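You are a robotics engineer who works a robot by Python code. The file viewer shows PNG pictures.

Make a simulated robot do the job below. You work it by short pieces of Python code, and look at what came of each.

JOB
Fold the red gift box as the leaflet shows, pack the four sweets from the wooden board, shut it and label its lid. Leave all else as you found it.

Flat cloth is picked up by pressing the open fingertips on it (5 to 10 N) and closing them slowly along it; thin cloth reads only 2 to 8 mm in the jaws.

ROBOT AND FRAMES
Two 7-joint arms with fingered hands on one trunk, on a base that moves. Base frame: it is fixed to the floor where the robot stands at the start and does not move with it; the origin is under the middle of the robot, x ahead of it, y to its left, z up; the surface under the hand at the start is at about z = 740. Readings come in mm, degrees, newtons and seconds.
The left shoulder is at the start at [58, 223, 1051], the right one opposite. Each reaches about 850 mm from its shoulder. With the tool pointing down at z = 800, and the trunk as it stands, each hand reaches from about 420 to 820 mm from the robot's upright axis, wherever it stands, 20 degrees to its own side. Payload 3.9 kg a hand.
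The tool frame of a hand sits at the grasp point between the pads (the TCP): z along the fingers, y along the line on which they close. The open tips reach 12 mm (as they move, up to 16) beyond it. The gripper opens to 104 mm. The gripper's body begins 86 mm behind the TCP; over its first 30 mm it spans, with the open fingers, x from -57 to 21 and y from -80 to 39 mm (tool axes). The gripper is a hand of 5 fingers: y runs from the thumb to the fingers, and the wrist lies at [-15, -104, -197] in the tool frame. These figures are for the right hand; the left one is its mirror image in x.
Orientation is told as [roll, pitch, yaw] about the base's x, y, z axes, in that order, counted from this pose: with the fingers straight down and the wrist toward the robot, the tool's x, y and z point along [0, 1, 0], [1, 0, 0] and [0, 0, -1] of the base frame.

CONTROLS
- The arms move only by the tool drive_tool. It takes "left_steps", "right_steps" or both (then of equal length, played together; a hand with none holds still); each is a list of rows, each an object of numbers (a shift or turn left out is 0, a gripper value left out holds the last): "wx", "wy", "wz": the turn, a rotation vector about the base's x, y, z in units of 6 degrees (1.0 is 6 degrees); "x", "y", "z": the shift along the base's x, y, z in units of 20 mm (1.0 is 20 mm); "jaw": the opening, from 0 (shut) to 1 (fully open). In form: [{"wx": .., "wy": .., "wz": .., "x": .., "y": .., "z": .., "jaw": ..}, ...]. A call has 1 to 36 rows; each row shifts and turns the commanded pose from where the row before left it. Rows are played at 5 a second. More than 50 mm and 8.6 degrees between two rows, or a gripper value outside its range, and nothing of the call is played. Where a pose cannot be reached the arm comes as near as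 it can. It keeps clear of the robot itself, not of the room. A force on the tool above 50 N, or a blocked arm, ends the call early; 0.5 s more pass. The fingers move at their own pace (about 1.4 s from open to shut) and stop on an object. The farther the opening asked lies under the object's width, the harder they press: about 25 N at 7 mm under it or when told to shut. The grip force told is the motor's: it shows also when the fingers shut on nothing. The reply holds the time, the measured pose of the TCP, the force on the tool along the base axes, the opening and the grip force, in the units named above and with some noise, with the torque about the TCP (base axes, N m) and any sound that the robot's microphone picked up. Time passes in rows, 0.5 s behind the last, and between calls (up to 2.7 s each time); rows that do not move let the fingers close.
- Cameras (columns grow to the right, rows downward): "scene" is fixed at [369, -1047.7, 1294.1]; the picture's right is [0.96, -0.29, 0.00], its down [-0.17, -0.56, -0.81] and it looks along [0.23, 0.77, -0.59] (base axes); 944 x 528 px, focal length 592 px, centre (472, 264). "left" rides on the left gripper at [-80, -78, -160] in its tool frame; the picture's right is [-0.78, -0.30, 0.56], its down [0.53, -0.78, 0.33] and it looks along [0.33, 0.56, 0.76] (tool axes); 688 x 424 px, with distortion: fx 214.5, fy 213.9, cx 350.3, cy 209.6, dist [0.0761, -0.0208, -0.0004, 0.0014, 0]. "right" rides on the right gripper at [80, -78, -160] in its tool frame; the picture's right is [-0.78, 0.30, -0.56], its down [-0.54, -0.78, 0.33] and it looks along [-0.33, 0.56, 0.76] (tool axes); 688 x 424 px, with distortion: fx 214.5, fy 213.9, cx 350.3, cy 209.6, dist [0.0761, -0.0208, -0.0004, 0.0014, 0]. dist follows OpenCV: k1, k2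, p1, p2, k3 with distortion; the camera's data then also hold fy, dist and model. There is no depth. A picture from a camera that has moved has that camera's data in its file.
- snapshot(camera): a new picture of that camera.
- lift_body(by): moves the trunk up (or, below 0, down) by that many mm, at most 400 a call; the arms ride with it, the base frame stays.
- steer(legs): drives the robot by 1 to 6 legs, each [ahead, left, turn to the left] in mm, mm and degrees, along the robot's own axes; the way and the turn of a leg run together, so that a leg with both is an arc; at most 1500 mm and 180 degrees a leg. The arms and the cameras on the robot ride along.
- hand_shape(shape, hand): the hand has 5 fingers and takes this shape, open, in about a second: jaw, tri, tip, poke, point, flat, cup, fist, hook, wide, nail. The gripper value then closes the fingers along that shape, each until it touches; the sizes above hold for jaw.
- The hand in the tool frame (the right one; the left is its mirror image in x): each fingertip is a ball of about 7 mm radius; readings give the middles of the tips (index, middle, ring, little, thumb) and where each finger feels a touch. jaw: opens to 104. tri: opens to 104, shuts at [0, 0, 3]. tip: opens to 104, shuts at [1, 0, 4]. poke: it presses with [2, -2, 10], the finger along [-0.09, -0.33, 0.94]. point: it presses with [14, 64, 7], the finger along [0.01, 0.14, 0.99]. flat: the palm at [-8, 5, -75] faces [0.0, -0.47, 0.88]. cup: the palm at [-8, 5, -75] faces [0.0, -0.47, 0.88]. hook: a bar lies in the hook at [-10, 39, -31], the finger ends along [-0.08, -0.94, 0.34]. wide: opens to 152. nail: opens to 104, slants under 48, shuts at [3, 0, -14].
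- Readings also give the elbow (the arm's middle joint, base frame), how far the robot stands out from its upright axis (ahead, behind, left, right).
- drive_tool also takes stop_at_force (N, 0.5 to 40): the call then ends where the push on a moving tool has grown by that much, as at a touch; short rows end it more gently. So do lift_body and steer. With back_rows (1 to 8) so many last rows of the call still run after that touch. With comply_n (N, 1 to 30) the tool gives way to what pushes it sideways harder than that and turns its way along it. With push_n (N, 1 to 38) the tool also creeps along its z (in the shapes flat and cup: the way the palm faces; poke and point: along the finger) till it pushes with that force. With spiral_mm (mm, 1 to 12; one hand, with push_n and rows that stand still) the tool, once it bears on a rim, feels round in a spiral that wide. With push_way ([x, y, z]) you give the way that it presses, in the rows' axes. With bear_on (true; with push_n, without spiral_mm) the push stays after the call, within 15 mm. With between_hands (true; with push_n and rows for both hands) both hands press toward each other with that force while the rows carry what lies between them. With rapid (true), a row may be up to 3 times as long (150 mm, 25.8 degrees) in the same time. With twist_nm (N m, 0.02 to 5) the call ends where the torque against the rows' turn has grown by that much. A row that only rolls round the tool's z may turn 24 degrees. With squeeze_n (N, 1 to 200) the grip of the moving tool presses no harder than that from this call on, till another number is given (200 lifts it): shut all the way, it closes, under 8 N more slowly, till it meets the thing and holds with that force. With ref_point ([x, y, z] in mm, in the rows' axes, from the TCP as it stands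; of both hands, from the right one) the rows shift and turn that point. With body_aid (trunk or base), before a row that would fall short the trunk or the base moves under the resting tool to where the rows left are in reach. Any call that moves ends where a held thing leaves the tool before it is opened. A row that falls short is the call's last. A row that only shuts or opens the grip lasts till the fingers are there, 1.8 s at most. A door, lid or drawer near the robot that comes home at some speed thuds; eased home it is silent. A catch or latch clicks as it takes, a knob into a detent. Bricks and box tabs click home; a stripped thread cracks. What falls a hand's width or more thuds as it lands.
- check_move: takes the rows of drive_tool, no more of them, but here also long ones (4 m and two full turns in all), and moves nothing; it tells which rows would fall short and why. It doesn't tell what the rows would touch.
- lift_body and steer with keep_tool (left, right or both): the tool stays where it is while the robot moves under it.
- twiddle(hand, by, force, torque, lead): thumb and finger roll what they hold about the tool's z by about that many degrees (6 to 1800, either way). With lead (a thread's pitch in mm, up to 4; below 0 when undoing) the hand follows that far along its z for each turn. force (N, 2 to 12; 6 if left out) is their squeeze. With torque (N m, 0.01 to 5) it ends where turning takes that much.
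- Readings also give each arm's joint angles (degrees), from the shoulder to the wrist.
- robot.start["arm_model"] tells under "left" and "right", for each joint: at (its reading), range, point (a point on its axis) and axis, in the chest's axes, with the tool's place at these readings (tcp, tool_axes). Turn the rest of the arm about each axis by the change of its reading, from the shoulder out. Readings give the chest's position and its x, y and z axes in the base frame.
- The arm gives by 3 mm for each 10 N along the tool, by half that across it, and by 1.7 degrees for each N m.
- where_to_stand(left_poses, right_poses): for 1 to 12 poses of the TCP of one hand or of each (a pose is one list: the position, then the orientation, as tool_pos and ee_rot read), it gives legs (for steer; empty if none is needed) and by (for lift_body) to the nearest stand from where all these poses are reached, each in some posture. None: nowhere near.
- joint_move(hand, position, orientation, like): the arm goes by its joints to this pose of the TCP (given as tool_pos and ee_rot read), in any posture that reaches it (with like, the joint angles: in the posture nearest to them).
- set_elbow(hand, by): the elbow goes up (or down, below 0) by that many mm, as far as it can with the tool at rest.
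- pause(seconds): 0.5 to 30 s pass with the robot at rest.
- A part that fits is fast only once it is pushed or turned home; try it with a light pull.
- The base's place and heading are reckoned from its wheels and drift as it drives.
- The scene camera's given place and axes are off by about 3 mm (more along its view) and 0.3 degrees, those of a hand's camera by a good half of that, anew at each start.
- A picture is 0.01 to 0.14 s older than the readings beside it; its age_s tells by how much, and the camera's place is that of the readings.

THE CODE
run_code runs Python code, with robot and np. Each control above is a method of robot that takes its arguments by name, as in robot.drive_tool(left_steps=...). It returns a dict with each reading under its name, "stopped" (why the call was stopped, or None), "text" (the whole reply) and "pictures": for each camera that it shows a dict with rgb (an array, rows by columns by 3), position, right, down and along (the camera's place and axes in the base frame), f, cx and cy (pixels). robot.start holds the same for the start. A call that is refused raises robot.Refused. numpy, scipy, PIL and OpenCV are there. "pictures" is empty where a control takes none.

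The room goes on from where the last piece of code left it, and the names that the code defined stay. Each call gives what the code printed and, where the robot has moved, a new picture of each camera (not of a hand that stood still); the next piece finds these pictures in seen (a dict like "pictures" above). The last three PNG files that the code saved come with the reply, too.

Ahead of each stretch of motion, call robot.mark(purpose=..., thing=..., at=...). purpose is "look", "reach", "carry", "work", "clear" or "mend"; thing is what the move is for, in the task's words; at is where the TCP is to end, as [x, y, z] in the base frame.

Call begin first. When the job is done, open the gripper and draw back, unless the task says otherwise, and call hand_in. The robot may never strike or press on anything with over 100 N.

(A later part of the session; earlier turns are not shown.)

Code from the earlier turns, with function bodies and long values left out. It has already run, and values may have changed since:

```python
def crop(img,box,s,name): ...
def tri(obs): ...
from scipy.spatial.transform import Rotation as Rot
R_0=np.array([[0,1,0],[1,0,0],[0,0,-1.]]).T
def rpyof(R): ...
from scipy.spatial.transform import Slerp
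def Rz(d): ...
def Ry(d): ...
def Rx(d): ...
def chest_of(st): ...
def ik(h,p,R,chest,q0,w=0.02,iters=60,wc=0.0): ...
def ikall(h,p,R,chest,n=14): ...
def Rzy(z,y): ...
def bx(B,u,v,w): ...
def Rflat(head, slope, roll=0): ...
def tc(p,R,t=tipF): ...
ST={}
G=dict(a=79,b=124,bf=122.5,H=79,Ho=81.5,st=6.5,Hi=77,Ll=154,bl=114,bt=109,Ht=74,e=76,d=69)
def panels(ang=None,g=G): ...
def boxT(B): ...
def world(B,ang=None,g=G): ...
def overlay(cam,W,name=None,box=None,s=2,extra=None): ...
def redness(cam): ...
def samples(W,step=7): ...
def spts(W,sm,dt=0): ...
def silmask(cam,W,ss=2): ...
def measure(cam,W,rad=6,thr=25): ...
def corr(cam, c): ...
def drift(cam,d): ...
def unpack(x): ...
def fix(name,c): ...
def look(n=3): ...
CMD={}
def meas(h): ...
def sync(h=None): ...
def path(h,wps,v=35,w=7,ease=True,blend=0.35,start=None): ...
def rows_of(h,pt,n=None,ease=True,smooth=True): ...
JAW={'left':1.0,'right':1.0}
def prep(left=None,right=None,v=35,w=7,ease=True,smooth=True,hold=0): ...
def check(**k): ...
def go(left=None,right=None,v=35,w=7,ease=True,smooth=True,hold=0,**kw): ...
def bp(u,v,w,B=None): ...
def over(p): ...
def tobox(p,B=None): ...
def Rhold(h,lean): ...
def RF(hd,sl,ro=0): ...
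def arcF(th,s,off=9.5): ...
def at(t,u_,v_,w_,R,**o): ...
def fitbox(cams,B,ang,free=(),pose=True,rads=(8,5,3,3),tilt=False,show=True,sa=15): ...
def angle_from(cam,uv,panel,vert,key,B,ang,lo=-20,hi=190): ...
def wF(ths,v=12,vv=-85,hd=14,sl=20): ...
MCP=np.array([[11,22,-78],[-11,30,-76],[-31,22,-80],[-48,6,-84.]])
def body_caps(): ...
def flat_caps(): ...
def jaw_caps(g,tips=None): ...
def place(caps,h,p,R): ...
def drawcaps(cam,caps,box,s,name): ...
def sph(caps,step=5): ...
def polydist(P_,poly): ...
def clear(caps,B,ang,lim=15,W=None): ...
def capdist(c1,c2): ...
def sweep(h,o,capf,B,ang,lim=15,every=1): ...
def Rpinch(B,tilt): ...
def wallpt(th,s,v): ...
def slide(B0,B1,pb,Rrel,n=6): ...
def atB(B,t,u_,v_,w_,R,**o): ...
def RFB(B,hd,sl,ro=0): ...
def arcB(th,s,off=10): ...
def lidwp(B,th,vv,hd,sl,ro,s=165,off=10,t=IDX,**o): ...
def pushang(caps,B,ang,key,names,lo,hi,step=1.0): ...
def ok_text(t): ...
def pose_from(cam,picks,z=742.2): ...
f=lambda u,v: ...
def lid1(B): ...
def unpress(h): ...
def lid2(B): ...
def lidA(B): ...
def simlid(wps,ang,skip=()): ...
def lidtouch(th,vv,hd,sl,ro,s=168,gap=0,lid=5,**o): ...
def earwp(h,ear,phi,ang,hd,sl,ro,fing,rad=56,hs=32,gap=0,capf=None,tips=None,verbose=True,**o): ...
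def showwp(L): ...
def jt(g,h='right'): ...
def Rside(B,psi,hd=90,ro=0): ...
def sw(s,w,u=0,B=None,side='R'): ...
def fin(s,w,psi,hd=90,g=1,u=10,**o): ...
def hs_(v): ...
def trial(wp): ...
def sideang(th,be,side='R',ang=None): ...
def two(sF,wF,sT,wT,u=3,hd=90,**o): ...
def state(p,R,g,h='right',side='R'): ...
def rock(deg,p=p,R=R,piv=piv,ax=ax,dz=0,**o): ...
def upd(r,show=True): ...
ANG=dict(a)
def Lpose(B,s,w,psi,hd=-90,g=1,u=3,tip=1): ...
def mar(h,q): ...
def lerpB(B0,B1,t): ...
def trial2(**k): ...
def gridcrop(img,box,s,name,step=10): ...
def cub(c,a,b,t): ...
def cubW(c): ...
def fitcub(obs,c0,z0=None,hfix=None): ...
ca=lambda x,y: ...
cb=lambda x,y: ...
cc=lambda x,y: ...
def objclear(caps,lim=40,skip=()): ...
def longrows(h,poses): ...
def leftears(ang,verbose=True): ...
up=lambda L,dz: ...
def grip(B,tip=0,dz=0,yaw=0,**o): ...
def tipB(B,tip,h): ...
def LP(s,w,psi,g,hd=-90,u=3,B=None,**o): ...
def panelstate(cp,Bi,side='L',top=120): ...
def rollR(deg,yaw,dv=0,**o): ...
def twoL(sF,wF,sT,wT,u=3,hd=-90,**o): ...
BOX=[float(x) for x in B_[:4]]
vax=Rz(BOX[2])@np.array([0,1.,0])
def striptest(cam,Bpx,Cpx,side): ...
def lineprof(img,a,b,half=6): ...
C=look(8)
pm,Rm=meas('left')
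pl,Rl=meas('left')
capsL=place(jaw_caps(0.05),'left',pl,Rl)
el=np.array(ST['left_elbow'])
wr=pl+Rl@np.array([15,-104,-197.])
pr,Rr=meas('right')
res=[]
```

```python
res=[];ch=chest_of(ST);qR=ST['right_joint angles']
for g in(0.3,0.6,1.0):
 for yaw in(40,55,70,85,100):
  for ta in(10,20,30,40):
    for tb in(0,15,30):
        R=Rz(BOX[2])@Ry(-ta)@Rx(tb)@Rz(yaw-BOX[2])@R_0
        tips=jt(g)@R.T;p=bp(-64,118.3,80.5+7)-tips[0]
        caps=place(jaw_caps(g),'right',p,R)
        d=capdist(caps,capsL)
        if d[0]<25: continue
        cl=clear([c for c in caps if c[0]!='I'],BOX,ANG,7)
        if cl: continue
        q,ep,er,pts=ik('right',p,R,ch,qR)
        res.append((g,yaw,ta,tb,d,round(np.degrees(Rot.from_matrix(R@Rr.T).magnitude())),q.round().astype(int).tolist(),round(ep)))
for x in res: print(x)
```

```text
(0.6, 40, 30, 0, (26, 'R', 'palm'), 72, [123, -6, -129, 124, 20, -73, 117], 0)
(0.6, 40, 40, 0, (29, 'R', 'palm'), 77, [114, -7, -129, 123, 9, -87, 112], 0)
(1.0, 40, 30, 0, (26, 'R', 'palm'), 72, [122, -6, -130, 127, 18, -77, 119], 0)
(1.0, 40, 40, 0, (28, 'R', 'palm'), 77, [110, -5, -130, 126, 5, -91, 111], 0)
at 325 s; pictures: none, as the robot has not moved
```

```python
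res=[]
for g in(0.0,0.3,0.6,1.0):
 for yaw in(55,70,85,100,115):
  for ta in(20,30,40,50):
    for tb in(-15,0,15,30):
        R=Rz(BOX[2])@Ry(-ta)@Rx(tb)@Rz(yaw-BOX[2])@R_0
        tips=jt(g)@R.T;p=bp(-66,118.3,80.5+7)-tips[0]
        caps=place(jaw_caps(g),'right',p,R)
        d=capdist(caps,capsL)
        if d[0]<22: continue
        cl=clear([c for c in caps if c[0] not in 'I'],BOX,ANG,3)
        q,ep,er,pts=ik('right',p,R,ch,qR)
        res.append((g,yaw,ta,tb,d,round(np.degrees(Rot.from_matrix(R@Rr.T).magnitude())),q.round().astype(int).tolist(),round(ep),cl))
for x in res:
    if min([v[0] for v in x[-1].values()]+[9])>=0: print(x)
print(len(res))
for x in res[::8]: print(x)
```

```text
(0.0, 55, 30, -15, (25, 'R', 'palm'), 61, [131, -13, -124, 113, 42, -61, 90], 0, {})
(0.0, 55, 30, 0, (22, 'R', 'palm'), 59, [132, -7, -132, 119, 18, -53, 111], 0, {})
(0.0, 55, 40, -15, (29, 'R', 'palm'), 68, [124, -13, -124, 115, 31, -77, 91], 0, {})
(0.0, 55, 40, 0, (25, 'R', 'palm'), 65, [124, -7, -131, 121, 10, -69, 105], 0, {'F': (3, 'T')})
(0.0, 55, 50, -15, (33, 'M', 'palm'), 76, [117, -15, -126, 116, 20, -90, 90], 0, {'F': (2, 'T')})
(0.0, 55, 50, 0, (29, 'R', 'palm'), 72, [116, -6, -131, 121, 0, -82, 99], 0, {'F': (0, 'T')})
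(0.0, 70, 40, -15, (24, 'R', 'palm'), 57, [130, -12, -126, 115, 33, -61, 81], 0, {})
(0.0, 70, 50, -15, (29, 'R', 'palm'), 65, [122, -13, -126, 117, 23, -77, 80], 0, {})
(0.0, 70, 50, 0, (26, 'R', 'palm'), 63, [124, -7, -134, 122, 1, -68, 94], 0, {})
(0.0, 70, 50, 15, (23, 'R', 'palm'), 64, [117, 5, -136, 120, -25, -59, 101], 0, {})
(0.0, 85, 50, -15, (26, 'R', 'palm'), 57, [129, -12, -127, 117, 28, -62, 69], 0, {})
(0.0, 85, 50, 0, (25, 'R', 'palm'), 56, [132, -9, -137, 120, 0, -54, 91], 0, {})
(0.0, 85, 50, 15, (23, 'R', 'palm'), 59, [124, 3, -139, 119, -28, -48, 99], 0, {})
(0.0, 100, 50, -15, (24, 'R', 'palm'), 51, [135, -13, -128, 114, 36, -47, 54], 0, {})
(0.0, 100, 50, 0, (25, 'R', 'palm'), 53, [139, -12, -139, 118, -2, -39, 88], 0, {})
(0.0, 100, 50, 15, (25, 'R', 'palm'), 58, [130, 1, -141, 117, -33, -36, 97], 0, {})
(0.0, 100, 50, 30, (25, 'R', 'palm'), 66, [106, 22, -121, 110, -67, -15, 101], 0, {})
(0.0, 115, 40, 15, (23, 'R', 'palm'), 51, [132, 1, -138, 109, -62, -13, 125], 0, {})
(0.0, 115, 40, 30, (25, 'R', 'palm'), 62, [96, 24, -103, 104, -60, 15, 87], 0, {})
(0.0, 115, 50, -15, (23, 'R', 'palm'), 49, [151, -20, -144, 104, -77, -2, 169], 27, {})
(0.0, 115, 50, 0, (26, 'R', 'palm'), 53, [147, -18, -142, 114, -10, -25, 93], 0, {})
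(0.0, 115, 50, 15, (28, 'R', 'palm'), 59, [135, -3, -142, 114, -41, -26, 100], 0, {})
(0.0, 115, 50, 30, (27, 'T', 'palm'), 69, [104, 23, -114, 108, -73, 1, 95], 0, {})
(0.3, 55, 30, -15, (25, 'R', 'palm'), 61, [131, -12, -125, 116, 40, -63, 92], 0, {'F': (0, 'T')})
(0.3, 85, 50, -15, (26, 'R', 'palm'), 57, [130, -11, -128, 119, 26, -62, 71], 0, {})
(0.3, 85, 50, 0, (24, 'R', 'palm'), 56, [131, -6, -138, 122, -2, -54, 89], 0, {})
(0.3, 85, 50, 15, (23, 'R', 'palm'), 59, [122, 6, -139, 120, -31, -47, 97], 0, {})
(0.3, 100, 50, -15, (24, 'R', 'palm'), 51, [137, -12, -130, 117, 34, -46, 58], 0, {})
(0.3, 100, 50, 0, (24, 'R', 'palm'), 53, [138, -9, -140, 120, -3, -39, 86], 0, {})
(0.3, 100, 50, 15, (25, 'R', 'palm'), 58, [129, 3, -142, 117, -36, -36, 98], 0, {})
(0.3, 100, 50, 30, (22, 'T', 'Ip'), 66, [98, 27, -113, 109, -71, -7, 98], 0, {})
(0.3, 115, 40, 15, (22, 'R', 'palm'), 51, [130, 6, -136, 108, -65, -9, 123], 0, {})
(0.3, 115, 50, -15, (23, 'R', 'palm'), 49, [153, -20, -144, 105, -76, -1, 169], 22, {})
(0.3, 115, 50, 0, (25, 'R', 'palm'), 53, [146, -14, -143, 115, -12, -24, 91], 0, {})
(0.3, 115, 50, 15, (28, 'R', 'palm'), 59, [135, 0, -143, 114, -44, -24, 101], 0, {})
(0.6, 55, 30, -15, (24, 'R', 'palm'), 61, [131, -11, -125, 119, 39, -65, 94], 0, {})
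(0.6, 55, 40, -15, (29, 'R', 'palm'), 68, [124, -13, -126, 121, 29, -80, 96], 0, {})
(0.6, 55, 40, 0, (25, 'R', 'palm'), 65, [121, -4, -133, 125, 6, -73, 106], 0, {})
(0.6, 55, 50, -15, (32, 'M', 'palm'), 76, [116, -15, -129, 121, 18, -94, 95], 0, {})
(0.6, 55, 50, 0, (29, 'R', 'palm'), 72, [112, -3, -133, 124, -5, -85, 97], 0, {})
(0.6, 70, 40, -15, (23, 'R', 'palm'), 57, [132, -11, -129, 122, 30, -63, 86], 0, {})
(0.6, 70, 50, -15, (29, 'R', 'palm'), 65, [124, -12, -129, 123, 20, -79, 84], 0, {})
(0.6, 85, 50, -15, (25, 'R', 'palm'), 57, [159, -20, -144, 109, -49, -4, 169], 40, {})
(0.6, 100, 50, -15, (23, 'R', 'palm'), 51, [140, -12, -132, 119, 31, -44, 63], 0, {})
(0.6, 100, 50, 0, (24, 'R', 'palm'), 53, [138, -5, -141, 121, -5, -39, 84], 0, {})
(0.6, 100, 50, 15, (24, 'R', 'palm'), 58, [128, 7, -142, 117, -38, -34, 97], 0, {})
(0.6, 100, 50, 30, (25, 'R', 'palm'), 66, [89, 31, -103, 108, -71, 2, 93], 0, {})
(0.6, 115, 40, 15, (22, 'R', 'palm'), 51, [127, 11, -133, 108, -68, -5, 122], 0, {})
(0.6, 115, 40, 30, (24, 'R', 'palm'), 62, [92, 28, -98, 101, -56, 21, 79], 0, {})
(0.6, 115, 50, -15, (22, 'R', 'palm'), 49, [155, -20, -144, 107, -75, 0, 169], 18, {})
(0.6, 115, 50, 0, (25, 'R', 'palm'), 53, [145, -11, -143, 117, -11, -24, 87], 0, {})
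(0.6, 115, 50, 15, (28, 'R', 'palm'), 59, [134, 3, -143, 114, -47, -22, 101], 0, {})
(0.6, 115, 50, 30, (28, 'T', 'Ip'), 69, [94, 29, -102, 106, -67, 13, 81], 0, {})
(1.0, 55, 30, -15, (24, 'R', 'palm'), 61, [133, -11, -127, 124, 37, -66, 99], 0, {})
(1.0, 55, 40, -15, (28, 'R', 'palm'), 68, [124, -13, -128, 125, 27, -82, 99], 0, {})
(1.0, 55, 40, 0, (24, 'R', 'palm'), 65, [118, -1, -134, 128, 2, -76, 104], 0, {})
(1.0, 55, 50, -15, (32, 'M', 'palm'), 76, [115, -14, -131, 124, 17, -97, 97], 0, {})
(1.0, 55, 50, 0, (28, 'R', 'palm'), 72, [108, 1, -134, 126, -9, -87, 95], 0, {})
(1.0, 55, 50, 15, (23, 'R', 'palm'), 72, [101, 14, -134, 123, -33, -69, 100], 0, {})
(1.0, 70, 40, -15, (23, 'R', 'palm'), 57, [133, -10, -130, 125, 27, -64, 89], 0, {})
(1.0, 70, 50, -15, (28, 'R', 'palm'), 65, [123, -10, -131, 126, 18, -82, 86], 0, {})
(1.0, 70, 50, 0, (25, 'R', 'palm'), 63, [117, 3, -136, 128, -8, -72, 88], 0, {})
(1.0, 85, 50, -15, (25, 'R', 'palm'), 57, [63, 13, -69, 125, -161, 85, 169], 10, {})
(1.0, 100, 50, -15, (23, 'R', 'palm'), 51, [144, -12, -135, 123, 26, -42, 70], 0, {})
(1.0, 100, 50, 0, (24, 'R', 'palm'), 53, [137, -1, -141, 123, -7, -39, 82], 0, {})
(1.0, 100, 50, 15, (24, 'R', 'palm'), 58, [126, 12, -142, 117, -41, -31, 95], 0, {})
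(1.0, 100, 50, 30, (24, 'R', 'palm'), 66, [82, 34, -94, 106, -65, 9, 82], 0, {})
(1.0, 115, 40, 15, (22, 'R', 'palm'), 51, [121, 18, -127, 108, -71, 3, 117], 0, {})
(1.0, 115, 40, 30, (24, 'R', 'palm'), 62, [90, 30, -96, 99, -53, 24, 74], 0, {})
(1.0, 115, 50, -15, (22, 'R', 'palm'), 49, [95, 12, -89, 116, -134, 75, 166], 0, {})
(1.0, 115, 50, 0, (25, 'R', 'palm'), 53, [144, -5, -143, 118, -9, -22, 80], 0, {})
(1.0, 115, 50, 15, (27, 'R', 'palm'), 59, [133, 7, -143, 113, -53, -20, 103], 0, {})
(1.0, 115, 50, 30, (29, 'R', 'palm'), 69, [91, 31, -98, 104, -62, 17, 74], 0, {})
90
(0.0, 55, 30, -15, (25, 'R', 'palm'), 61, [131, -13, -124, 113, 42, -61, 90], 0, {})
(0.0, 70, 50, -15, (29, 'R', 'palm'), 65, [122, -13, -126, 117, 23, -77, 80], 0, {})
(0.0, 100, 50, 15, (25, 'R', 'palm'), 58, [130, 1, -141, 117, -33, -36, 97], 0, {})
(0.3, 55, 30, -15, (25, 'R', 'palm'), 61, [131, -12, -125, 116, 40, -63, 92], 0, {'F': (0, 'T')})
(0.3, 70, 50, 0, (26, 'R', 'palm'), 63, [122, -4, -135, 123, -2, -69, 93], 0, {'F': (-7, 'T')})
(0.3, 100, 50, 30, (22, 'T', 'Ip'), 66, [98, 27, -113, 109, -71, -7, 98], 0, {})
(0.6, 55, 50, -15, (32, 'M', 'palm'), 76, [116, -15, -129, 121, 18, -94, 95], 0, {})
(0.6, 85, 50, 0, (24, 'R', 'palm'), 56, [129, -2, -138, 124, -4, -55, 87], 0, {'F': (-1, 'T')})
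(0.6, 115, 50, -15, (22, 'R', 'palm'), 49, [155, -20, -144, 107, -75, 0, 169], 18, {})
(1.0, 55, 50, 0, (28, 'R', 'palm'), 72, [108, 1, -134, 126, -9, -87, 95], 0, {})
(1.0, 100, 50, -15, (23, 'R', 'palm'), 51, [144, -12, -135, 123, 26, -42, 70], 0, {})
(1.0, 115, 50, 15, (27, 'R', 'palm'), 59, [133, 7, -143, 113, -53, -20, 103], 0, {})
at 325 s; pictures: none, as the robot has not moved
```

```python
p,R=CMD['left'];piv=p+R@np.array([27,10,0.4])
Q=Rot.from_rotvec(np.radians(12)*vax).as_matrix()
p2=piv+Q@(p-piv)+np.array([0,0,-4.]);R2=Q@R
print(rpyof(R2),tobox(p2))
print(clear(place(jaw_caps(0.05),'left',p2+[0,0,9],R2),BOX,ANG,12))
w=[(p2,R2,dict(w=3))]
print(trial2(left=w,hold=2))
robot.mark(purpose='work',thing='left inner wall of the red gift box',at=[float(x) for x in p2+[0,0,10]])
r=go(left=w,hold=2,stop_at_force=20)
if not r['stopped']: CMD['left']=(p2,R2)
print(ST['left_fingertips'])
C=look(4)
crop(C['left']['rgb'],(360,110,470,220),10,'c1.png');crop(C['right']['rgb'],(360,0,560,170),6,'c2.png')
```

```text
[-21.11104416  -5.74438129 -80.26547265] [ -6.27909506 121.61085589   7.04684403]
{'floor': (-2, 'R'), 'eFL': (-1, 'I'), 'Bk': (2, 'palm'), 'eBL': (-11, 'Lp'), 'lid': (7, 'Lp'), 'dL': (-2, 'flange'), 'oL': (-10, 'Lp'), 'sL': (-9, 'palm'), 'iL': (-10, 'Lp'), 'table': (1, 'R')}
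7 rows: every row is in reach
t 327.2 stopped: None
  left [486.1, -366.3, 759.1] [-17.1, -5.6, -81.9] F [-8.5, -3.9, 16.0] M [0.64, -1.88, -0.5] gap 6.4 11.9 q [67, 39, -57, 77, 106, -80, -49]
  right [520.1, -600.4, 754.2] [1.6, 12.9, 101.4] F [-1.1, 1.3, 22.1] M [0.44, 0.17, 0.08] gap 6.3 25.0 q [110, 21, -124, 74, -46, 54, 112]
  > left_mean force: [-7.11, -3.47, 16.46]
  > left_touch: [[-5.3, 3.5, 3.1], [10.7, 1.9, 1.4], -, [43.2, 3.4, -12.9], [0.6, -6.7, 3.7]]
  > right_mean force: [-0.69, 0.99, 21.53]
  > right_touch: [[4.5, 5.3, 6.8], [-10.8, 3.4, 3.0], [-26.5, 0.7, 1.6], -, [2.0, -6.0, 2.3]]
  > heard: click, click
   left rows 7 off [-0.4 -2.4  9.1] 4.2
[[-5.9, 8.7, 4.0], [11.4, 9.7, 3.4], [26.7, 9.7, -0.7], [42.9, 7.9, -12.5], [-0.3, -12.3, 3.4]]
at 327 s; pictures: scene, left, c1.png, c2.png
```

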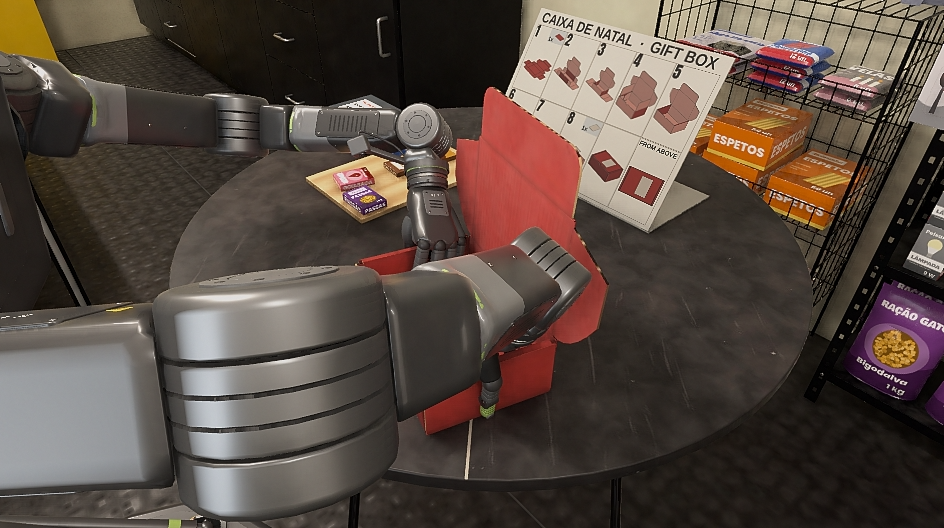

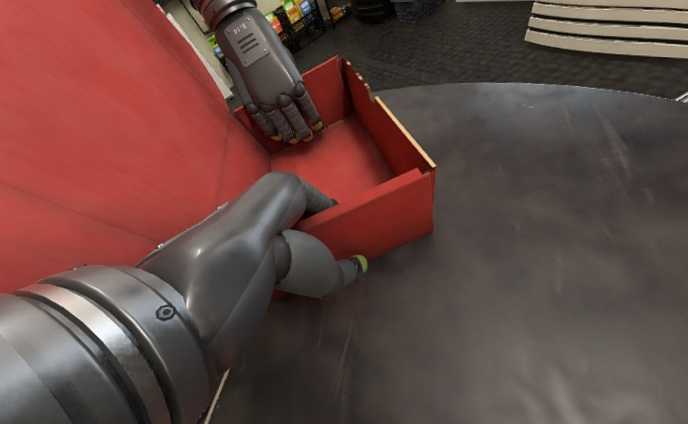

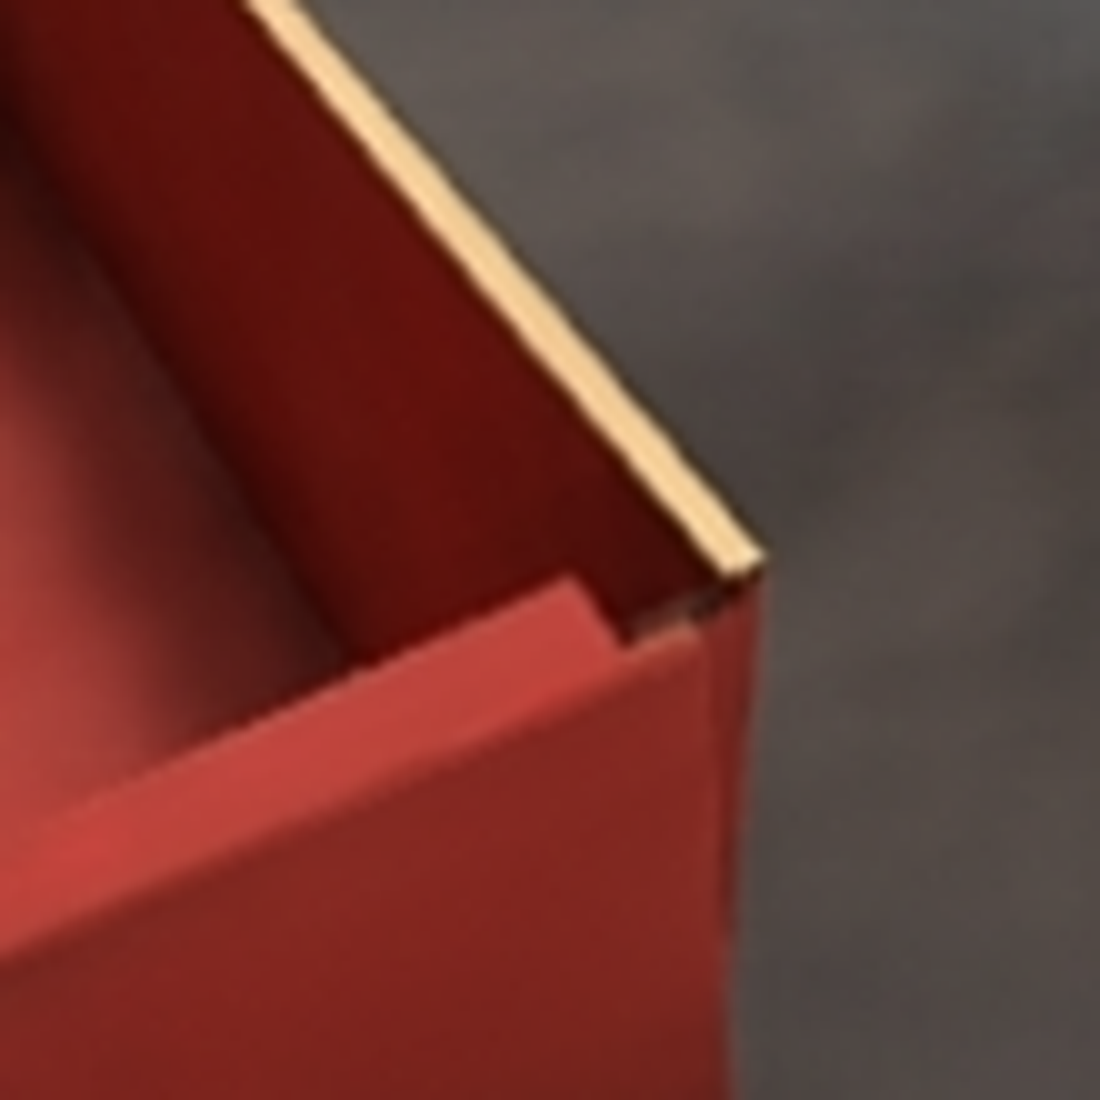

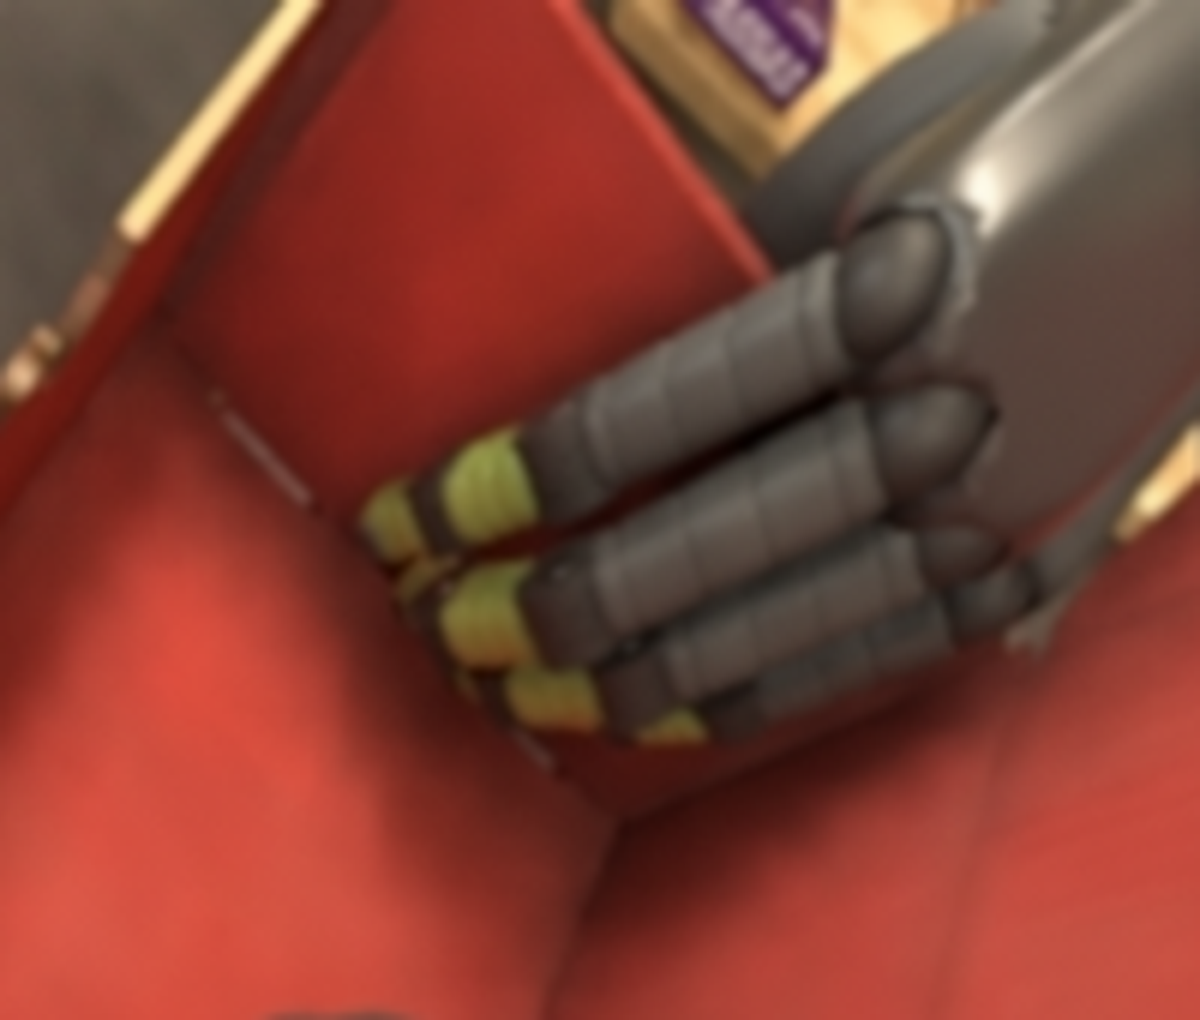

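```python
C=look(4)
A0=dict(ANG);A0.update(tuck=0,dL=0,dR=0,F=86.5)
res=fitbox([C['scene'],C['left'],C['right']],BOX,A0,['F','Bk','lid','tuck','dL','dR'])
print(res)
```

```text
fit [ 507.7 -483.1    7.9  742.2    0.     0. ] {'F': 86.1, 'Bk': 85.2, 'lid': 1.5, 'tuck': 1.5, 'dL': 0.6, 'dR': 1.4} n [210, 128, 32] res 0.43
([np.float64(507.73503122258484), np.float64(-483.12975334642766), np.float64(7.908093043329641), 742.2, 0, 0], {'F': np.float64(86.14808742642668), 'Bk': np.float64(85.15811313863232), 'lid': np.float64(1.4688220097403613), 'eBR': 90, 'eFR': 90, 'oR': 90, 'sR': 90, 'iR': 90, 'eBL': 90, 'eFL': 90, 'oL': 90, 'sL': 90, 'iL': 90, 'tuck': np.float64(1.4986368760543718), 'dL': np.float64(0.556972307510995), 'dR': np.float64(1.4497459839524536)})
at 327 s; pictures: none, as the robot has not moved
```

```python
BOX=[507.9,-483.2,7.8,742.2];ANG=dict(res[1]);ANG.update(F=86.2,Bk=85.5,lid=1.2,tuck=0,dL=0,dR=0)
def hinge(B=None,A=None):
    A=A or ANG;return np.array([G['a']+G['H']*np.cos(np.radians(A['Bk'])),0,G['H']*np.sin(np.radians(A['Bk']))-0.8])
def lidang(al,tau=None,A=None,**k):
    "al: lid's angle above the shut position (90 upright)"
    A=dict(A or ANG);A['lid']=180-al-A['Bk'];A.update(k)
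    if tau is not None: A['tuck']=tau
    return A
def tuckpose(al,tau,lev,v0,phi,lead,h='right',B=None):
    B=B or BOX;sg=1 if h=='right' else -1
    Rl=Ry(al-90);Rt=Ry(al-90-tau)
    q=hinge()+Rl@np.array([0,0,G['Ll']])+Rt@np.array([0,0,lev])+np.array([0,v0,0])
    R=Ry(al-90-tau-lead)@Rx(sg*phi)@R_0
    return bp(*q,B)-Rz(B[2])@R@np.array([0,0,3.]),Rz(B[2])@R
print(R_0, Rx(30)@np.array([0,0,-1.]),Ry(-30)@np.array([0,0,1.]))
ch=chest_of(ST);qR=np.array(ST['right_joint angles'])
def follow(h,poses,q0,ch,nsub=6,start=None):
    q=np.array(q0,float);p0,R0=start or meas(h);out=[]
    for p,R in poses:
        sl=Slerp([0,1],Rot.from_matrix([R0,R]));worst=0
        for t in np.linspace(0,1,nsub+1)[1:]:
            q,ep,er,pts=ik(h,p0+(p-p0)*t,sl(t).as_matrix(),ch,q);worst=max(worst,ep+er)
        out.append((q.copy(),worst,pts));p0,R0=p,R
    return out
pm,Rm=meas('right')
for phi,lev,v0 in[(0,15,-60),(30,25,-70),(45,30,-75),(60,30,-80),(90,35,-85)]:
  for alE in(95,110):
    ps=[(pm+[-10,0,110],Rm)]+[tuckpose(93.3+(alE-93.3)*min(1,t*2),95*t,lev,v0,phi,15*min(1,t*4)) for t in(0,.25,.5,.75,1)]
    o=follow('right',ps,qR,ch);print(phi,alE)
    for (p,R),(q,wv,pts),t in zip(ps[1::2],o[1::2],(0,.5,1)):
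        print('   ',q.round().astype(int).tolist(),round(wv,1),'elb',pts[3].round().tolist(),'wrist',tobox(pts[5]).round().tolist(),{k:v for k,v in clear(place(jaw_caps(0.03),'right',p,R),BOX,lidang(93.3+(alE-93.3)*min(1,t*2),95*t),8).items() if k!='tuck'})
```

```text
[[ 0.  1.  0.]
 [ 1.  0.  0.]
 [ 0.  0. -1.]] [ 0.         0.5       -0.8660254] [-0.5        0.         0.8660254]
0 95
    [137, 7, -144, 61, -15, 43, 169] 51.3 elb [304.0, -765.0, 1239.0] wrist [45.0, -164.0, 444.0] {'lid': (7, 'M')}
    [107, 26, -108, 113, -7, -79, 107] 0.1 elb [335.0, -864.0, 1089.0] wrist [-137.0, -75.0, 262.0] {'lid': (5, 'T')}
    [71, 21, -93, 86, -83, -84, 122] 0.0 elb [311.0, -833.0, 903.0] wrist [-83.0, -75.0, 79.0] {'F': (-56, 'wrist'), 'eFR': (-11, 'wrist'), 'lid': (1, 'T'), 'oR': (-9, 'wrist'), 'sR': (-16, 'wrist'), 'iR': (-16, 'wrist')}
0 110
    [137, 7, -144, 61, -15, 43, 169] 51.3 elb [304.0, -765.0, 1239.0] wrist [45.0, -164.0, 444.0] {'lid': (7, 'M')}
    [115, 23, -109, 101, 17, -64, 102] 0.3 elb [335.0, -845.0, 1130.0] wrist [-82.0, -75.0, 313.0] {'lid': (5, 'T')}
    [79, 22, -96, 89, -63, -77, 117] 0.0 elb [326.0, -838.0, 940.0] wrist [-77.0, -75.0, 122.0] {'F': (-12, 'wrist'), 'eFR': (8, 'wrist'), 'lid': (1, 'T'), 'oR': (7, 'wrist'), 'sR': (2, 'wrist'), 'iR': (2, 'wrist')}
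30 95
    [139, 20, -144, 79, 6, 23, 169] 21.3 elb [288.0, -835.0, 1237.0] wrist [1.0, -219.0, 392.0] {'lid': (7, 'R')}
    [82, 44, -79, 111, -21, -34, 112] 0.0 elb [275.0, -947.0, 982.0] wrist [-115.0, -183.0, 251.0] {}
    [66, 33, -80, 85, -112, -61, 161] 0.1 elb [277.0, -894.0, 899.0] wrist [-60.0, -183.0, 88.0] {'F': (0, 'cam'), 'eFR': (6, 'wrist'), 'oR': (3, 'wrist'), 'sR': (3, 'wrist')}
30 110
    [139, 20, -144, 79, 6, 23, 169] 21.3 elb [288.0, -835.0, 1237.0] wrist [1.0, -219.0, 392.0] {'lid': (7, 'R')}
    [98, 39, -91, 99, 9, -29, 104] 0.0 elb [302.0, -926.0, 1048.0] wrist [-63.0, -183.0, 297.0] {}
    [35, -6, -4, 87, -60, 32, 73] 0.2 elb [195.0, -697.0, 768.0] wrist [-53.0, -183.0, 125.0] {}
45 95
    [138, 23, -144, 81, 16, 22, 169] 8.5 elb [285.0, -851.0, 1231.0] wrist [-4.0, -237.0, 381.0] {'lid': (6, 'R')}
    [66, 42, -59, 104, -20, -9, 109] 0.0 elb [253.0, -943.0, 922.0] wrist [-89.0, -227.0, 236.0] {}
    [39, 5, -12, 77, -32, 54, 57] 0.0 elb [215.0, -762.0, 778.0] wrist [-32.0, -227.0, 97.0] {'F': (7, 'cam'), 'oR': (5, 'cam'), 'sR': (5, 'cam')}
45 110
    [138, 23, -144, 81, 16, 22, 169] 8.5 elb [285.0, -851.0, 1231.0] wrist [-4.0, -237.0, 381.0] {'lid': (6, 'R')}
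    [90, 41, -82, 93, 7, -9, 107] 0.0 elb [291.0, -936.0, 1012.0] wrist [-42.0, -227.0, 276.0] {}
    [44, 13, -23, 78, -24, 36, 64] 0.0 elb [235.0, -802.0, 801.0] wrist [-23.0, -227.0, 126.0] {}
60 95
    [132, 29, -138, 81, 21, 24, 168] 0.1 elb [290.0, -882.0, 1199.0] wrist [-4.0, -261.0, 355.0] {'lid': (2, 'L'), 'dR': (5, 'L')}
    [66, 41, -58, 92, 13, 15, 84] 0.0 elb [257.0, -937.0, 919.0] wrist [-52.0, -261.0, 212.0] {}
    [56, 22, -43, 64, 1, 64, 49] 0.0 elb [270.0, -847.0, 853.0] wrist [11.0, -261.0, 108.0] {}
60 110
    [132, 29, -138, 81, 21, 24, 168] 0.1 elb [290.0, -882.0, 1199.0] wrist [-4.0, -261.0, 355.0] {'lid': (2, 'L'), 'dR': (5, 'L')}
    [85, 40, -80, 83, 23, 12, 96] 0.0 elb [292.0, -930.0, 992.0] wrist [-12.0, -261.0, 243.0] {}
    [63, 25, -54, 63, 12, 53, 55] 0.0 elb [287.0, -860.0, 882.0] wrist [21.0, -261.0, 126.0] {}
90 95
    [100, 42, -100, 81, 20, 23, 162] 0.2 elb [292.0, -939.0, 1051.0] wrist [-10.0, -285.0, 258.0] {'lid': (2, 'L'), 'dR': (0, 'palm')}
    [78, 31, -77, 62, 26, 59, 96] 0.0 elb [306.0, -889.0, 949.0] wrist [31.0, -285.0, 161.0] {'dR': (0, 'palm')}
    [80, 9, -63, 17, 6, 106, 69] 4.7 elb [353.0, -738.0, 965.0] wrist [97.0, -285.0, 136.0] {'dR': (-11, 'heel')}
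90 110
    [100, 42, -100, 81, 20, 23, 162] 0.2 elb [292.0, -939.0, 1051.0] wrist [-10.0, -285.0, 258.0] {'lid': (2, 'L'), 'dR': (0, 'palm')}
    [83, 28, -85, 53, 30, 54, 110] 0.0 elb [324.0, -869.0, 972.0] wrist [54.0, -285.0, 172.0] {'dR': (0, 'palm')}
    [80, 9, -68, 17, 12, 96, 80] 17.7 elb [352.0, -737.0, 963.0] wrist [96.0, -284.0, 133.0] {'dR': (-11, 'heel')}
at 327 s; pictures: none, as the robot has not moved
```

```python
uax=Rz(BOX[2])@np.array([1.,0,0]);vax=Rz(BOX[2])@np.array([0,1.,0]);up=np.array([0,0,1.])
def rot(deg,ax): return Rot.from_rotvec(np.radians(deg)*np.asarray(ax)).as_matrix()
def slerp(R0,R1,t): return Slerp([0,1],Rot.from_matrix([R0,R1]))(t).as_matrix()
pm,Rm=meas('right');print(tobox(pm))
R1=rot(9,uax)@Rm;print(rpyof(R1))
pg,Rg=tuckpose(93.3,0,30,-80,60,12)
pre=pg-Rg[:,2]*55
wR0=[(pm+up*2+vax*1.0,slerp(Rm,R1,0.6),dict(n=3,jaw=0.22))]
wR1=[(pm+up*40-uax*4,R1,dict(v=25,jaw=0.22)),(pm+up*100-uax*8-vax*3,slerp(R1,Rg,0.12),dict(jaw=0.25)),(bp(10,-150,225),slerp(R1,Rg,0.62),dict(jaw=0.35)),(pre-uax*15-vax*12,slerp(R1,Rg,0.95),dict(jaw=0.45)),(pre,Rg,dict(jaw=0.45))]
wR2=[(pg,Rg,dict(jaw=0.3,v=20))]
bend=[tuckpose(a,t,30,-80,60,l) for a,t,l in[(95,8,18),(98,25,18),(100,50,16),(100,75,15),(100,97,14)]]
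o=prep(right=wR0+wR1+wR2,w=7.5);sweep('right',o,jaw_caps,BOX,ANG,12,2)
print(trial2(right=wR0+wR1+wR2,w=7.5))
rr=robot.check_move(right_steps=longrows('right',[(x[0],x[1]) for x in wR0+wR1+wR2]+bend));print(rr['text'])
```

```text
[  -3.81874144 -117.77137689   11.2       ]
[  1.03587936   3.91728031 101.31725264]
0 [-2, -120, 1] {'floor': (-9, 'M'), 'eFR': (1, 'T'), 'eBR': (2, 'T'), 'oR': (-4, 'T'), 'sR': (-4, 'Tb'), 'iR': (-3, 'R'), 'table': (-8, 'I')}
2 [-3, -119, 7] {'floor': (-9, 'M'), 'eFR': (2, 'T'), 'eBR': (4, 'T'), 'oR': (-1, 'T'), 'sR': (0, 'Tb'), 'iR': (-1, 'I'), 'table': (-6, 'M')}
4 [-5, -117, 25] {'floor': (10, 'M'), 'eFR': (6, 'T'), 'eBR': (8, 'T'), 'oR': (4, 'T'), 'sR': (8, 'Tb'), 'iR': (7, 'I')}
6 [-10, -119, 79] {'eFR': (11, 'T'), 'oR': (6, 'T'), 'sR': (6, 'T'), 'iR': (6, 'M')}
8 [-9, -125, 128] {}
10 [-3, -133, 159] {}
12 [3, -141, 191] {}
14 [11, -148, 222] {}
16 [35, -147, 250] {}
18 [63, -144, 277] {}
20 [89, -125, 286] {}
22 [94, -93, 269] {'tuck': (11, 'I')}
23 [95, -83, 263] {'tuck': (11, 'I')}
23 rows: every row is in reach
every row is in reach
right fingertips at the last pose, as now bent (base frame): [[590.0, -552.0, 980.0], [606.0, -559.0, 982.0], [621.0, -567.0, 983.0], [630.0, -585.0, 986.0], [598.0, -552.0, 962.0]]
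at 327 s; pictures: scene
```

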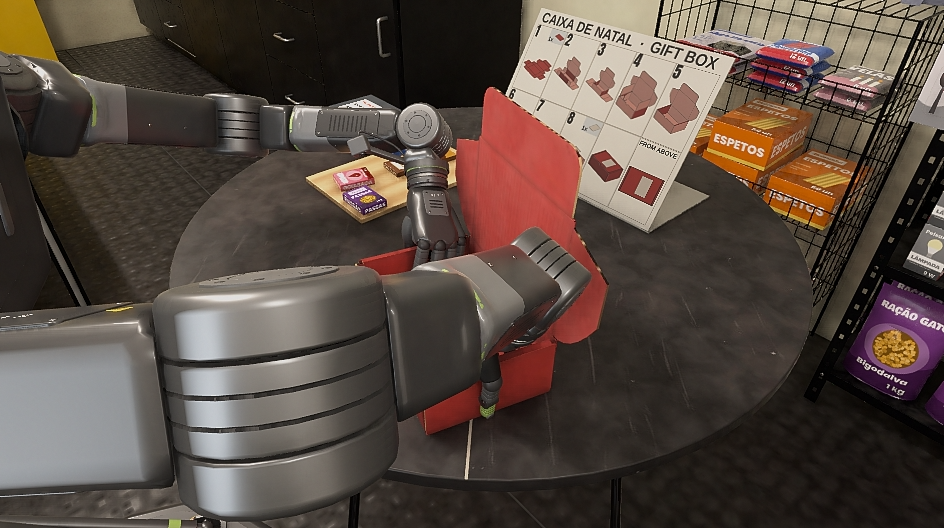

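```python
B_old=[508.613,-483.641,7.5215,742.2]
pL=bp(-8,121.3,2.5,B_old);RL=rot(3,vax)@Rside(B_old,4,-90)
wL=[(pL,RL,dict(w=4.5,jaw=0.0))]
print(trial2(left=wL,right=wR0))
robot.mark(purpose='clear',thing='right wall of the red gift box',at=[float(x) for x in wR0[0][0]])
r=go(left=wL,right=wR0,squeeze_n=200)
print(r['stopped'],JAW)
if not r['stopped']: CMD['left']=(pL,RL)
```

```text
6 rows: every row is in reach
t 328.9 stopped: None
  left [485.9, -364.5, 753.6] [-3.0, -4.1, -82.5] F [-1.6, 4.0, 16.6] M [0.09, 0.16, -0.27] gap 6.5 25.1 q [64, 45, -56, 92, 97, -69, -47]
  right [517.4, -601.3, 758.4] [1.1, 8.5, 101.4] F [-0.1, -1.7, 5.7] M [0.08, 0.04, 0.0] gap 26.2 0.1 q [108, 24, -122, 76, -44, 53, 109]
  > left_touch: [[-3.3, 3.5, 2.8], [11.1, 4.3, 2.7], [26.8, 4.1, -0.6], [42.5, 5.5, -12.1], [-0.9, -4.6, 1.3]]
  > right_touch: [[10.2, 24.4, 11.1], [-11.0, 18.8, 12.0], -, -, -]
   left rows 6 off [ 1.1 -0.1  8.1] 0.2
   right rows 6 off [-2.6 -1.9  2.2] 1.0
None {'left': 0.0, 'right': 0.22}
at 329 s; pictures: scene, right, left
```

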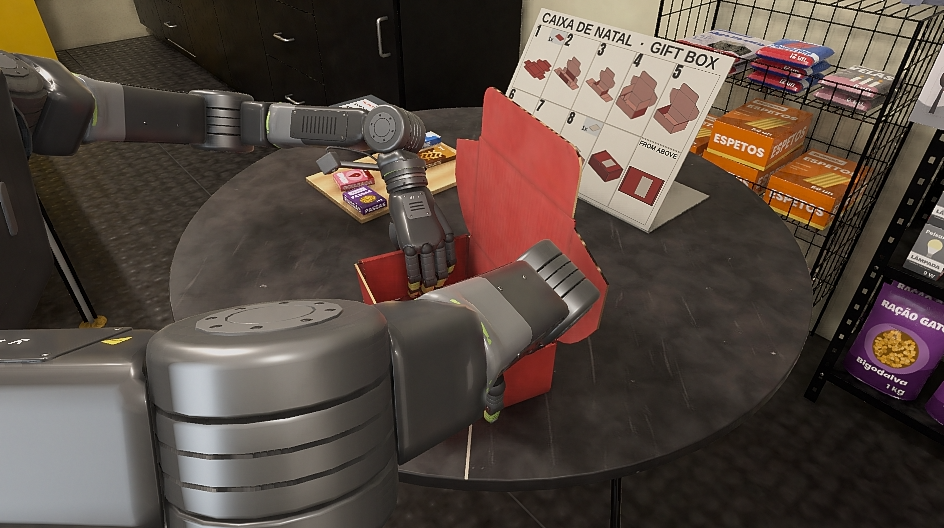

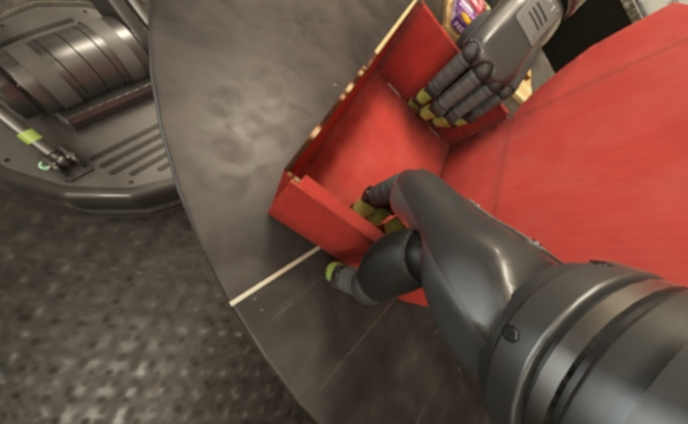

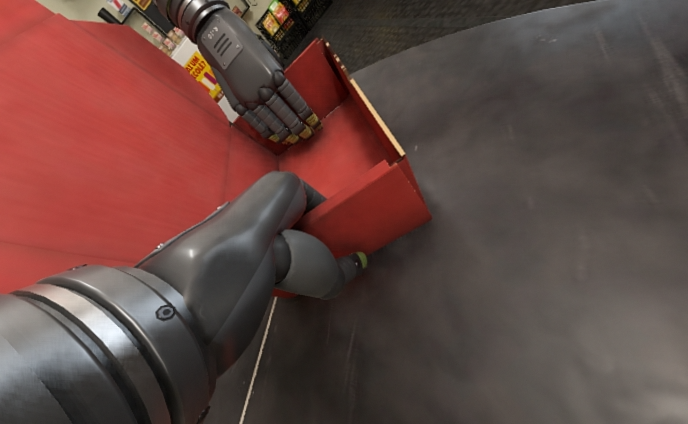

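```python
o=prep(right=wR1+wR2,w=7.5);sweep('right',o,jaw_caps,BOX,ANG,10,1)
print(trial2(right=wR1+wR2,w=7.5))
robot.mark(purpose='reach',thing="tuck flap of the red gift box's lid",at=[float(x) for x in pg])
r=go(right=wR1+wR2,w=7.5)
```

```text
0 [-4, -117, 13] {'floor': (-2, 'M'), 'eFR': (5, 'T'), 'eBR': (7, 'T'), 'oR': (3, 'T'), 'sR': (4, 'Tb'), 'iR': (6, 'palm'), 'table': (1, 'M')}
1 [-5, -117, 28] {'eFR': (6, 'T'), 'eBR': (8, 'T'), 'oR': (4, 'T'), 'sR': (9, 'Tb'), 'iR': (7, 'I')}
2 [-8, -118, 51] {'eFR': (6, 'T'), 'oR': (4, 'T'), 'iR': (6, 'I')}
3 [-10, -119, 82] {'oR': (6, 'T'), 'sR': (6, 'M'), 'iR': (6, 'M')}
4 [-11, -122, 110] {}
5 [-8, -125, 129] {}
6 [-5, -129, 145] {}
7 [-2, -133, 160] {}
8 [1, -137, 176] {}
9 [4, -141, 192] {}
10 [7, -145, 207] {}
11 [11, -148, 223] {}
12 [22, -148, 237] {}
13 [36, -147, 251] {}
14 [49, -145, 264] {}
15 [63, -144, 278] {}
16 [77, -138, 287] {}
17 [89, -124, 286] {}
18 [93, -108, 278] {}
19 [94, -93, 269] {}
20 [95, -83, 263] {}
20 rows: every row is in reach
t 333.5 stopped: None
  left [486.1, -364.7, 753.3] [-3.0, -4.1, -82.5] F [-2.8, 3.8, 17.4] M [0.07, 0.09, -0.25] gap 6.4 25.1 q [64, 45, -56, 92, 97, -69, -47]
  right [610.8, -554.2, 1004.2] [60.1, -8.5, 8.5] F [-1.1, 0.8, -0.7] M [0.03, 0.02, 0.02] gap 30.4 0.0 q [125, 38, -124, 88, 14, 14, 157]
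  > left_touch: [[-3.3, 3.2, 2.4], [10.7, 4.5, 1.5], [27.0, 4.6, -1.5], [43.0, 5.0, -11.7], [-1.1, -4.7, 1.9]]
   right rows 20 off [-2.4 -2.  -2.2] 0.7
at 333 s; pictures: scene, right
```

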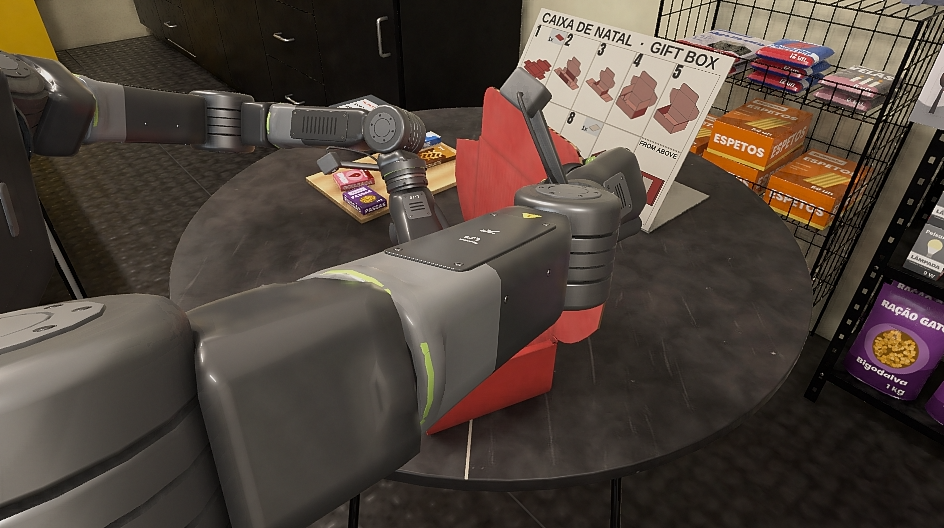

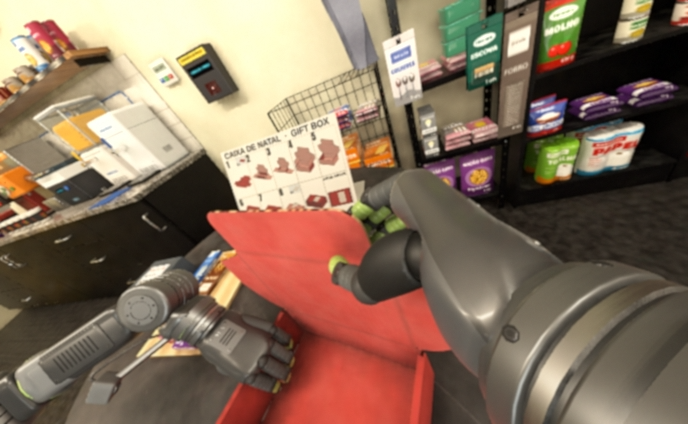

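```python
C=look(3)
b_,a_=fitbox([C['scene'],C['left'],C['right']],BOX,ANG,['F','Bk','lid','tuck'],sa=4)
pm,Rm=meas('right')
overlay(C['right'],world(b_,a_),'c1.png',box=(190,160,480,424),s=4,extra=[pm+Rm@np.array(t) for t in ST['right_fingertips']])
_,fr=panels(a_);Rf_,tf=fr['tuck'];R_,t_=boxT(b_)
for n,t in zip('IMRLT',ST['right_fingertips']): print(n,(Rf_.T@(R_.T@(pm+Rm@np.array(t)-t_)-tf)).round(1))
```

```text
fit [ 511.9 -483.     8.5  742.2    0.     0. ] {'F': 84.0, 'Bk': 88.7, 'lid': -2.6, 'tuck': 0.4} n [139, 188, 114] res 0.76
c1.png box (190, 160, 480, 424) scale 4
I [ 37.2 -78.9 -14.5]
M [ 22.8 -86.  -20.8]
R [  9.5 -98.6 -22.5]
L [   4.6 -116.2  -25.4]
T [ 25.4 -82.6  21.7]
at 333 s; pictures: c1.png
```

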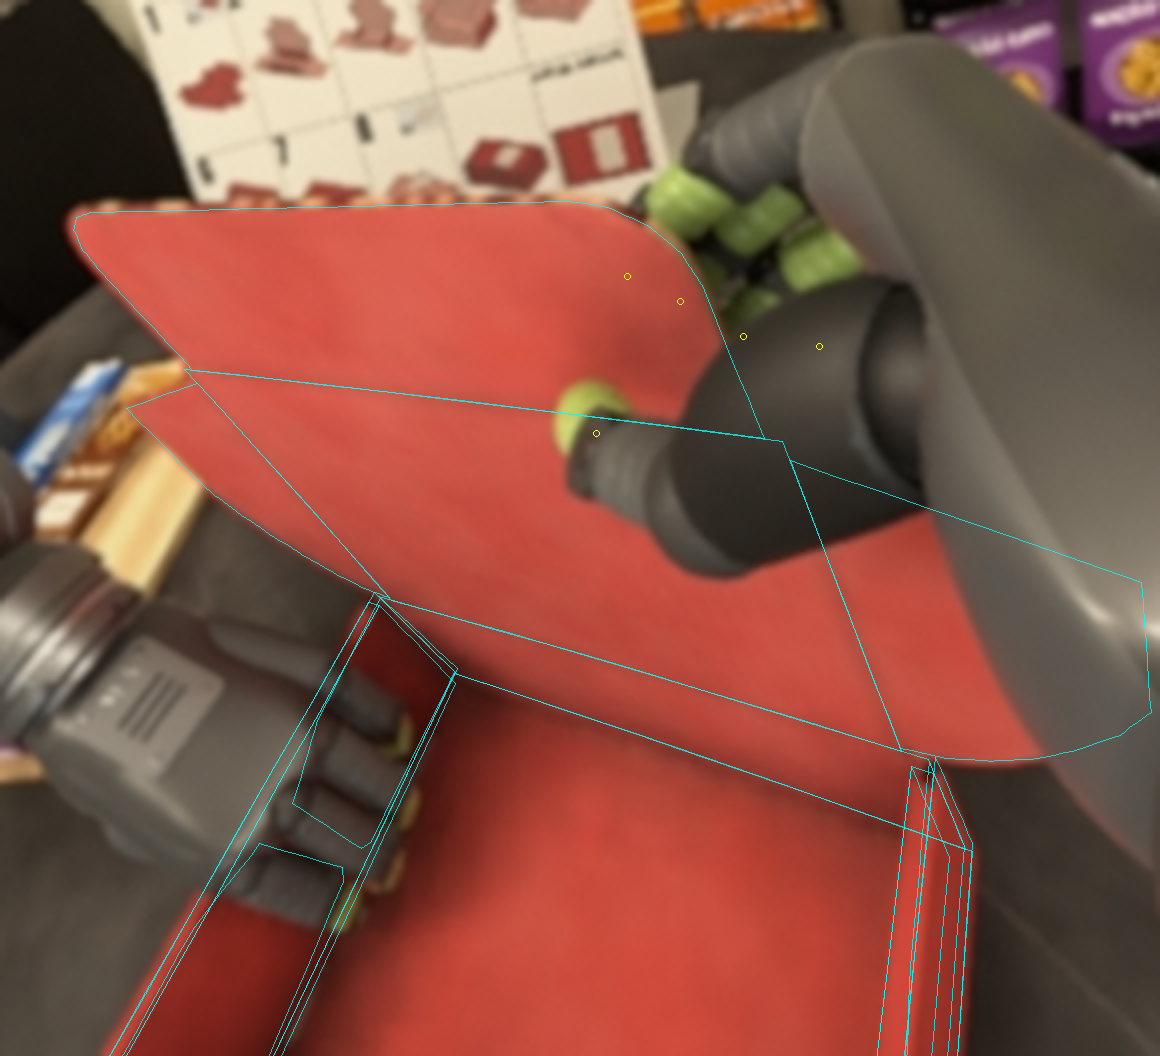

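```python
wB=[(pg,Rg,dict(n=3,jaw=0.0))]+[(*x,dict(w=7,jaw=0.0)) for x in bend]
print(trial2(right=wB))
robot.mark(purpose='work',thing="tuck flap of the red gift box's lid",at=[float(x) for x in bend[-1][0]])
r=go(right=wB,stop_at_force=15)
C=look(3)
A1=lidang(100,95)
b_,a_=fitbox([C['scene'],C['left'],C['right']],BOX,A1,['lid','tuck'],sa=10)
overlay(C['scene'],world(b_,a_),'c1.png')
print(ST['right_fingertips'])
```

```text
18 rows: every row is in reach
t 338.3 stopped: None
  left [486.4, -366.8, 752.4] [-2.7, -4.4, -82.4] F [1.5, 0.2, 16.2] M [0.0, 0.11, -0.13] gap 6.0 25.0 q [63, 44, -56, 92, 97, -69, -47]
  right [595.1, -557.5, 975.7] [-117.1, -79.2, -175.2] F [-1.5, 0.7, 7.1] M [0.07, 0.04, 0.03] gap 3.6 25.1 q [52, 18, -30, 66, -14, 60, 61]
  > left_touch: [[-3.4, 6.2, 4.2], [11.2, 3.1, 3.7], [27.3, 2.4, -1.2], [42.6, 3.8, -13.6], [-1.0, -4.0, 1.7]]
  > right_touch: [[5.6, 8.3, 3.7], [-9.8, 3.3, 2.0], -, -, [0.3, 4.1, 0.8]]
   right rows 18 off [-3.2 -3.3  1.6] 0.6
fit [ 515.6 -480.9   11.8  742.2    0.     0. ] {'lid': 2.5, 'tuck': 80.2} n [249, 177, 49] res 0.72
c1.png box (332, 108, 644, 458) scale 3.143
[[5.1, 11.7, 4.5], [-10.7, 7.5, 2.4], [-27.6, 5.5, 0.2], [-41.8, 7.2, -11.8], [3.1, -0.4, -0.1]]
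at 338 s; pictures: scene, right, c1.png
```

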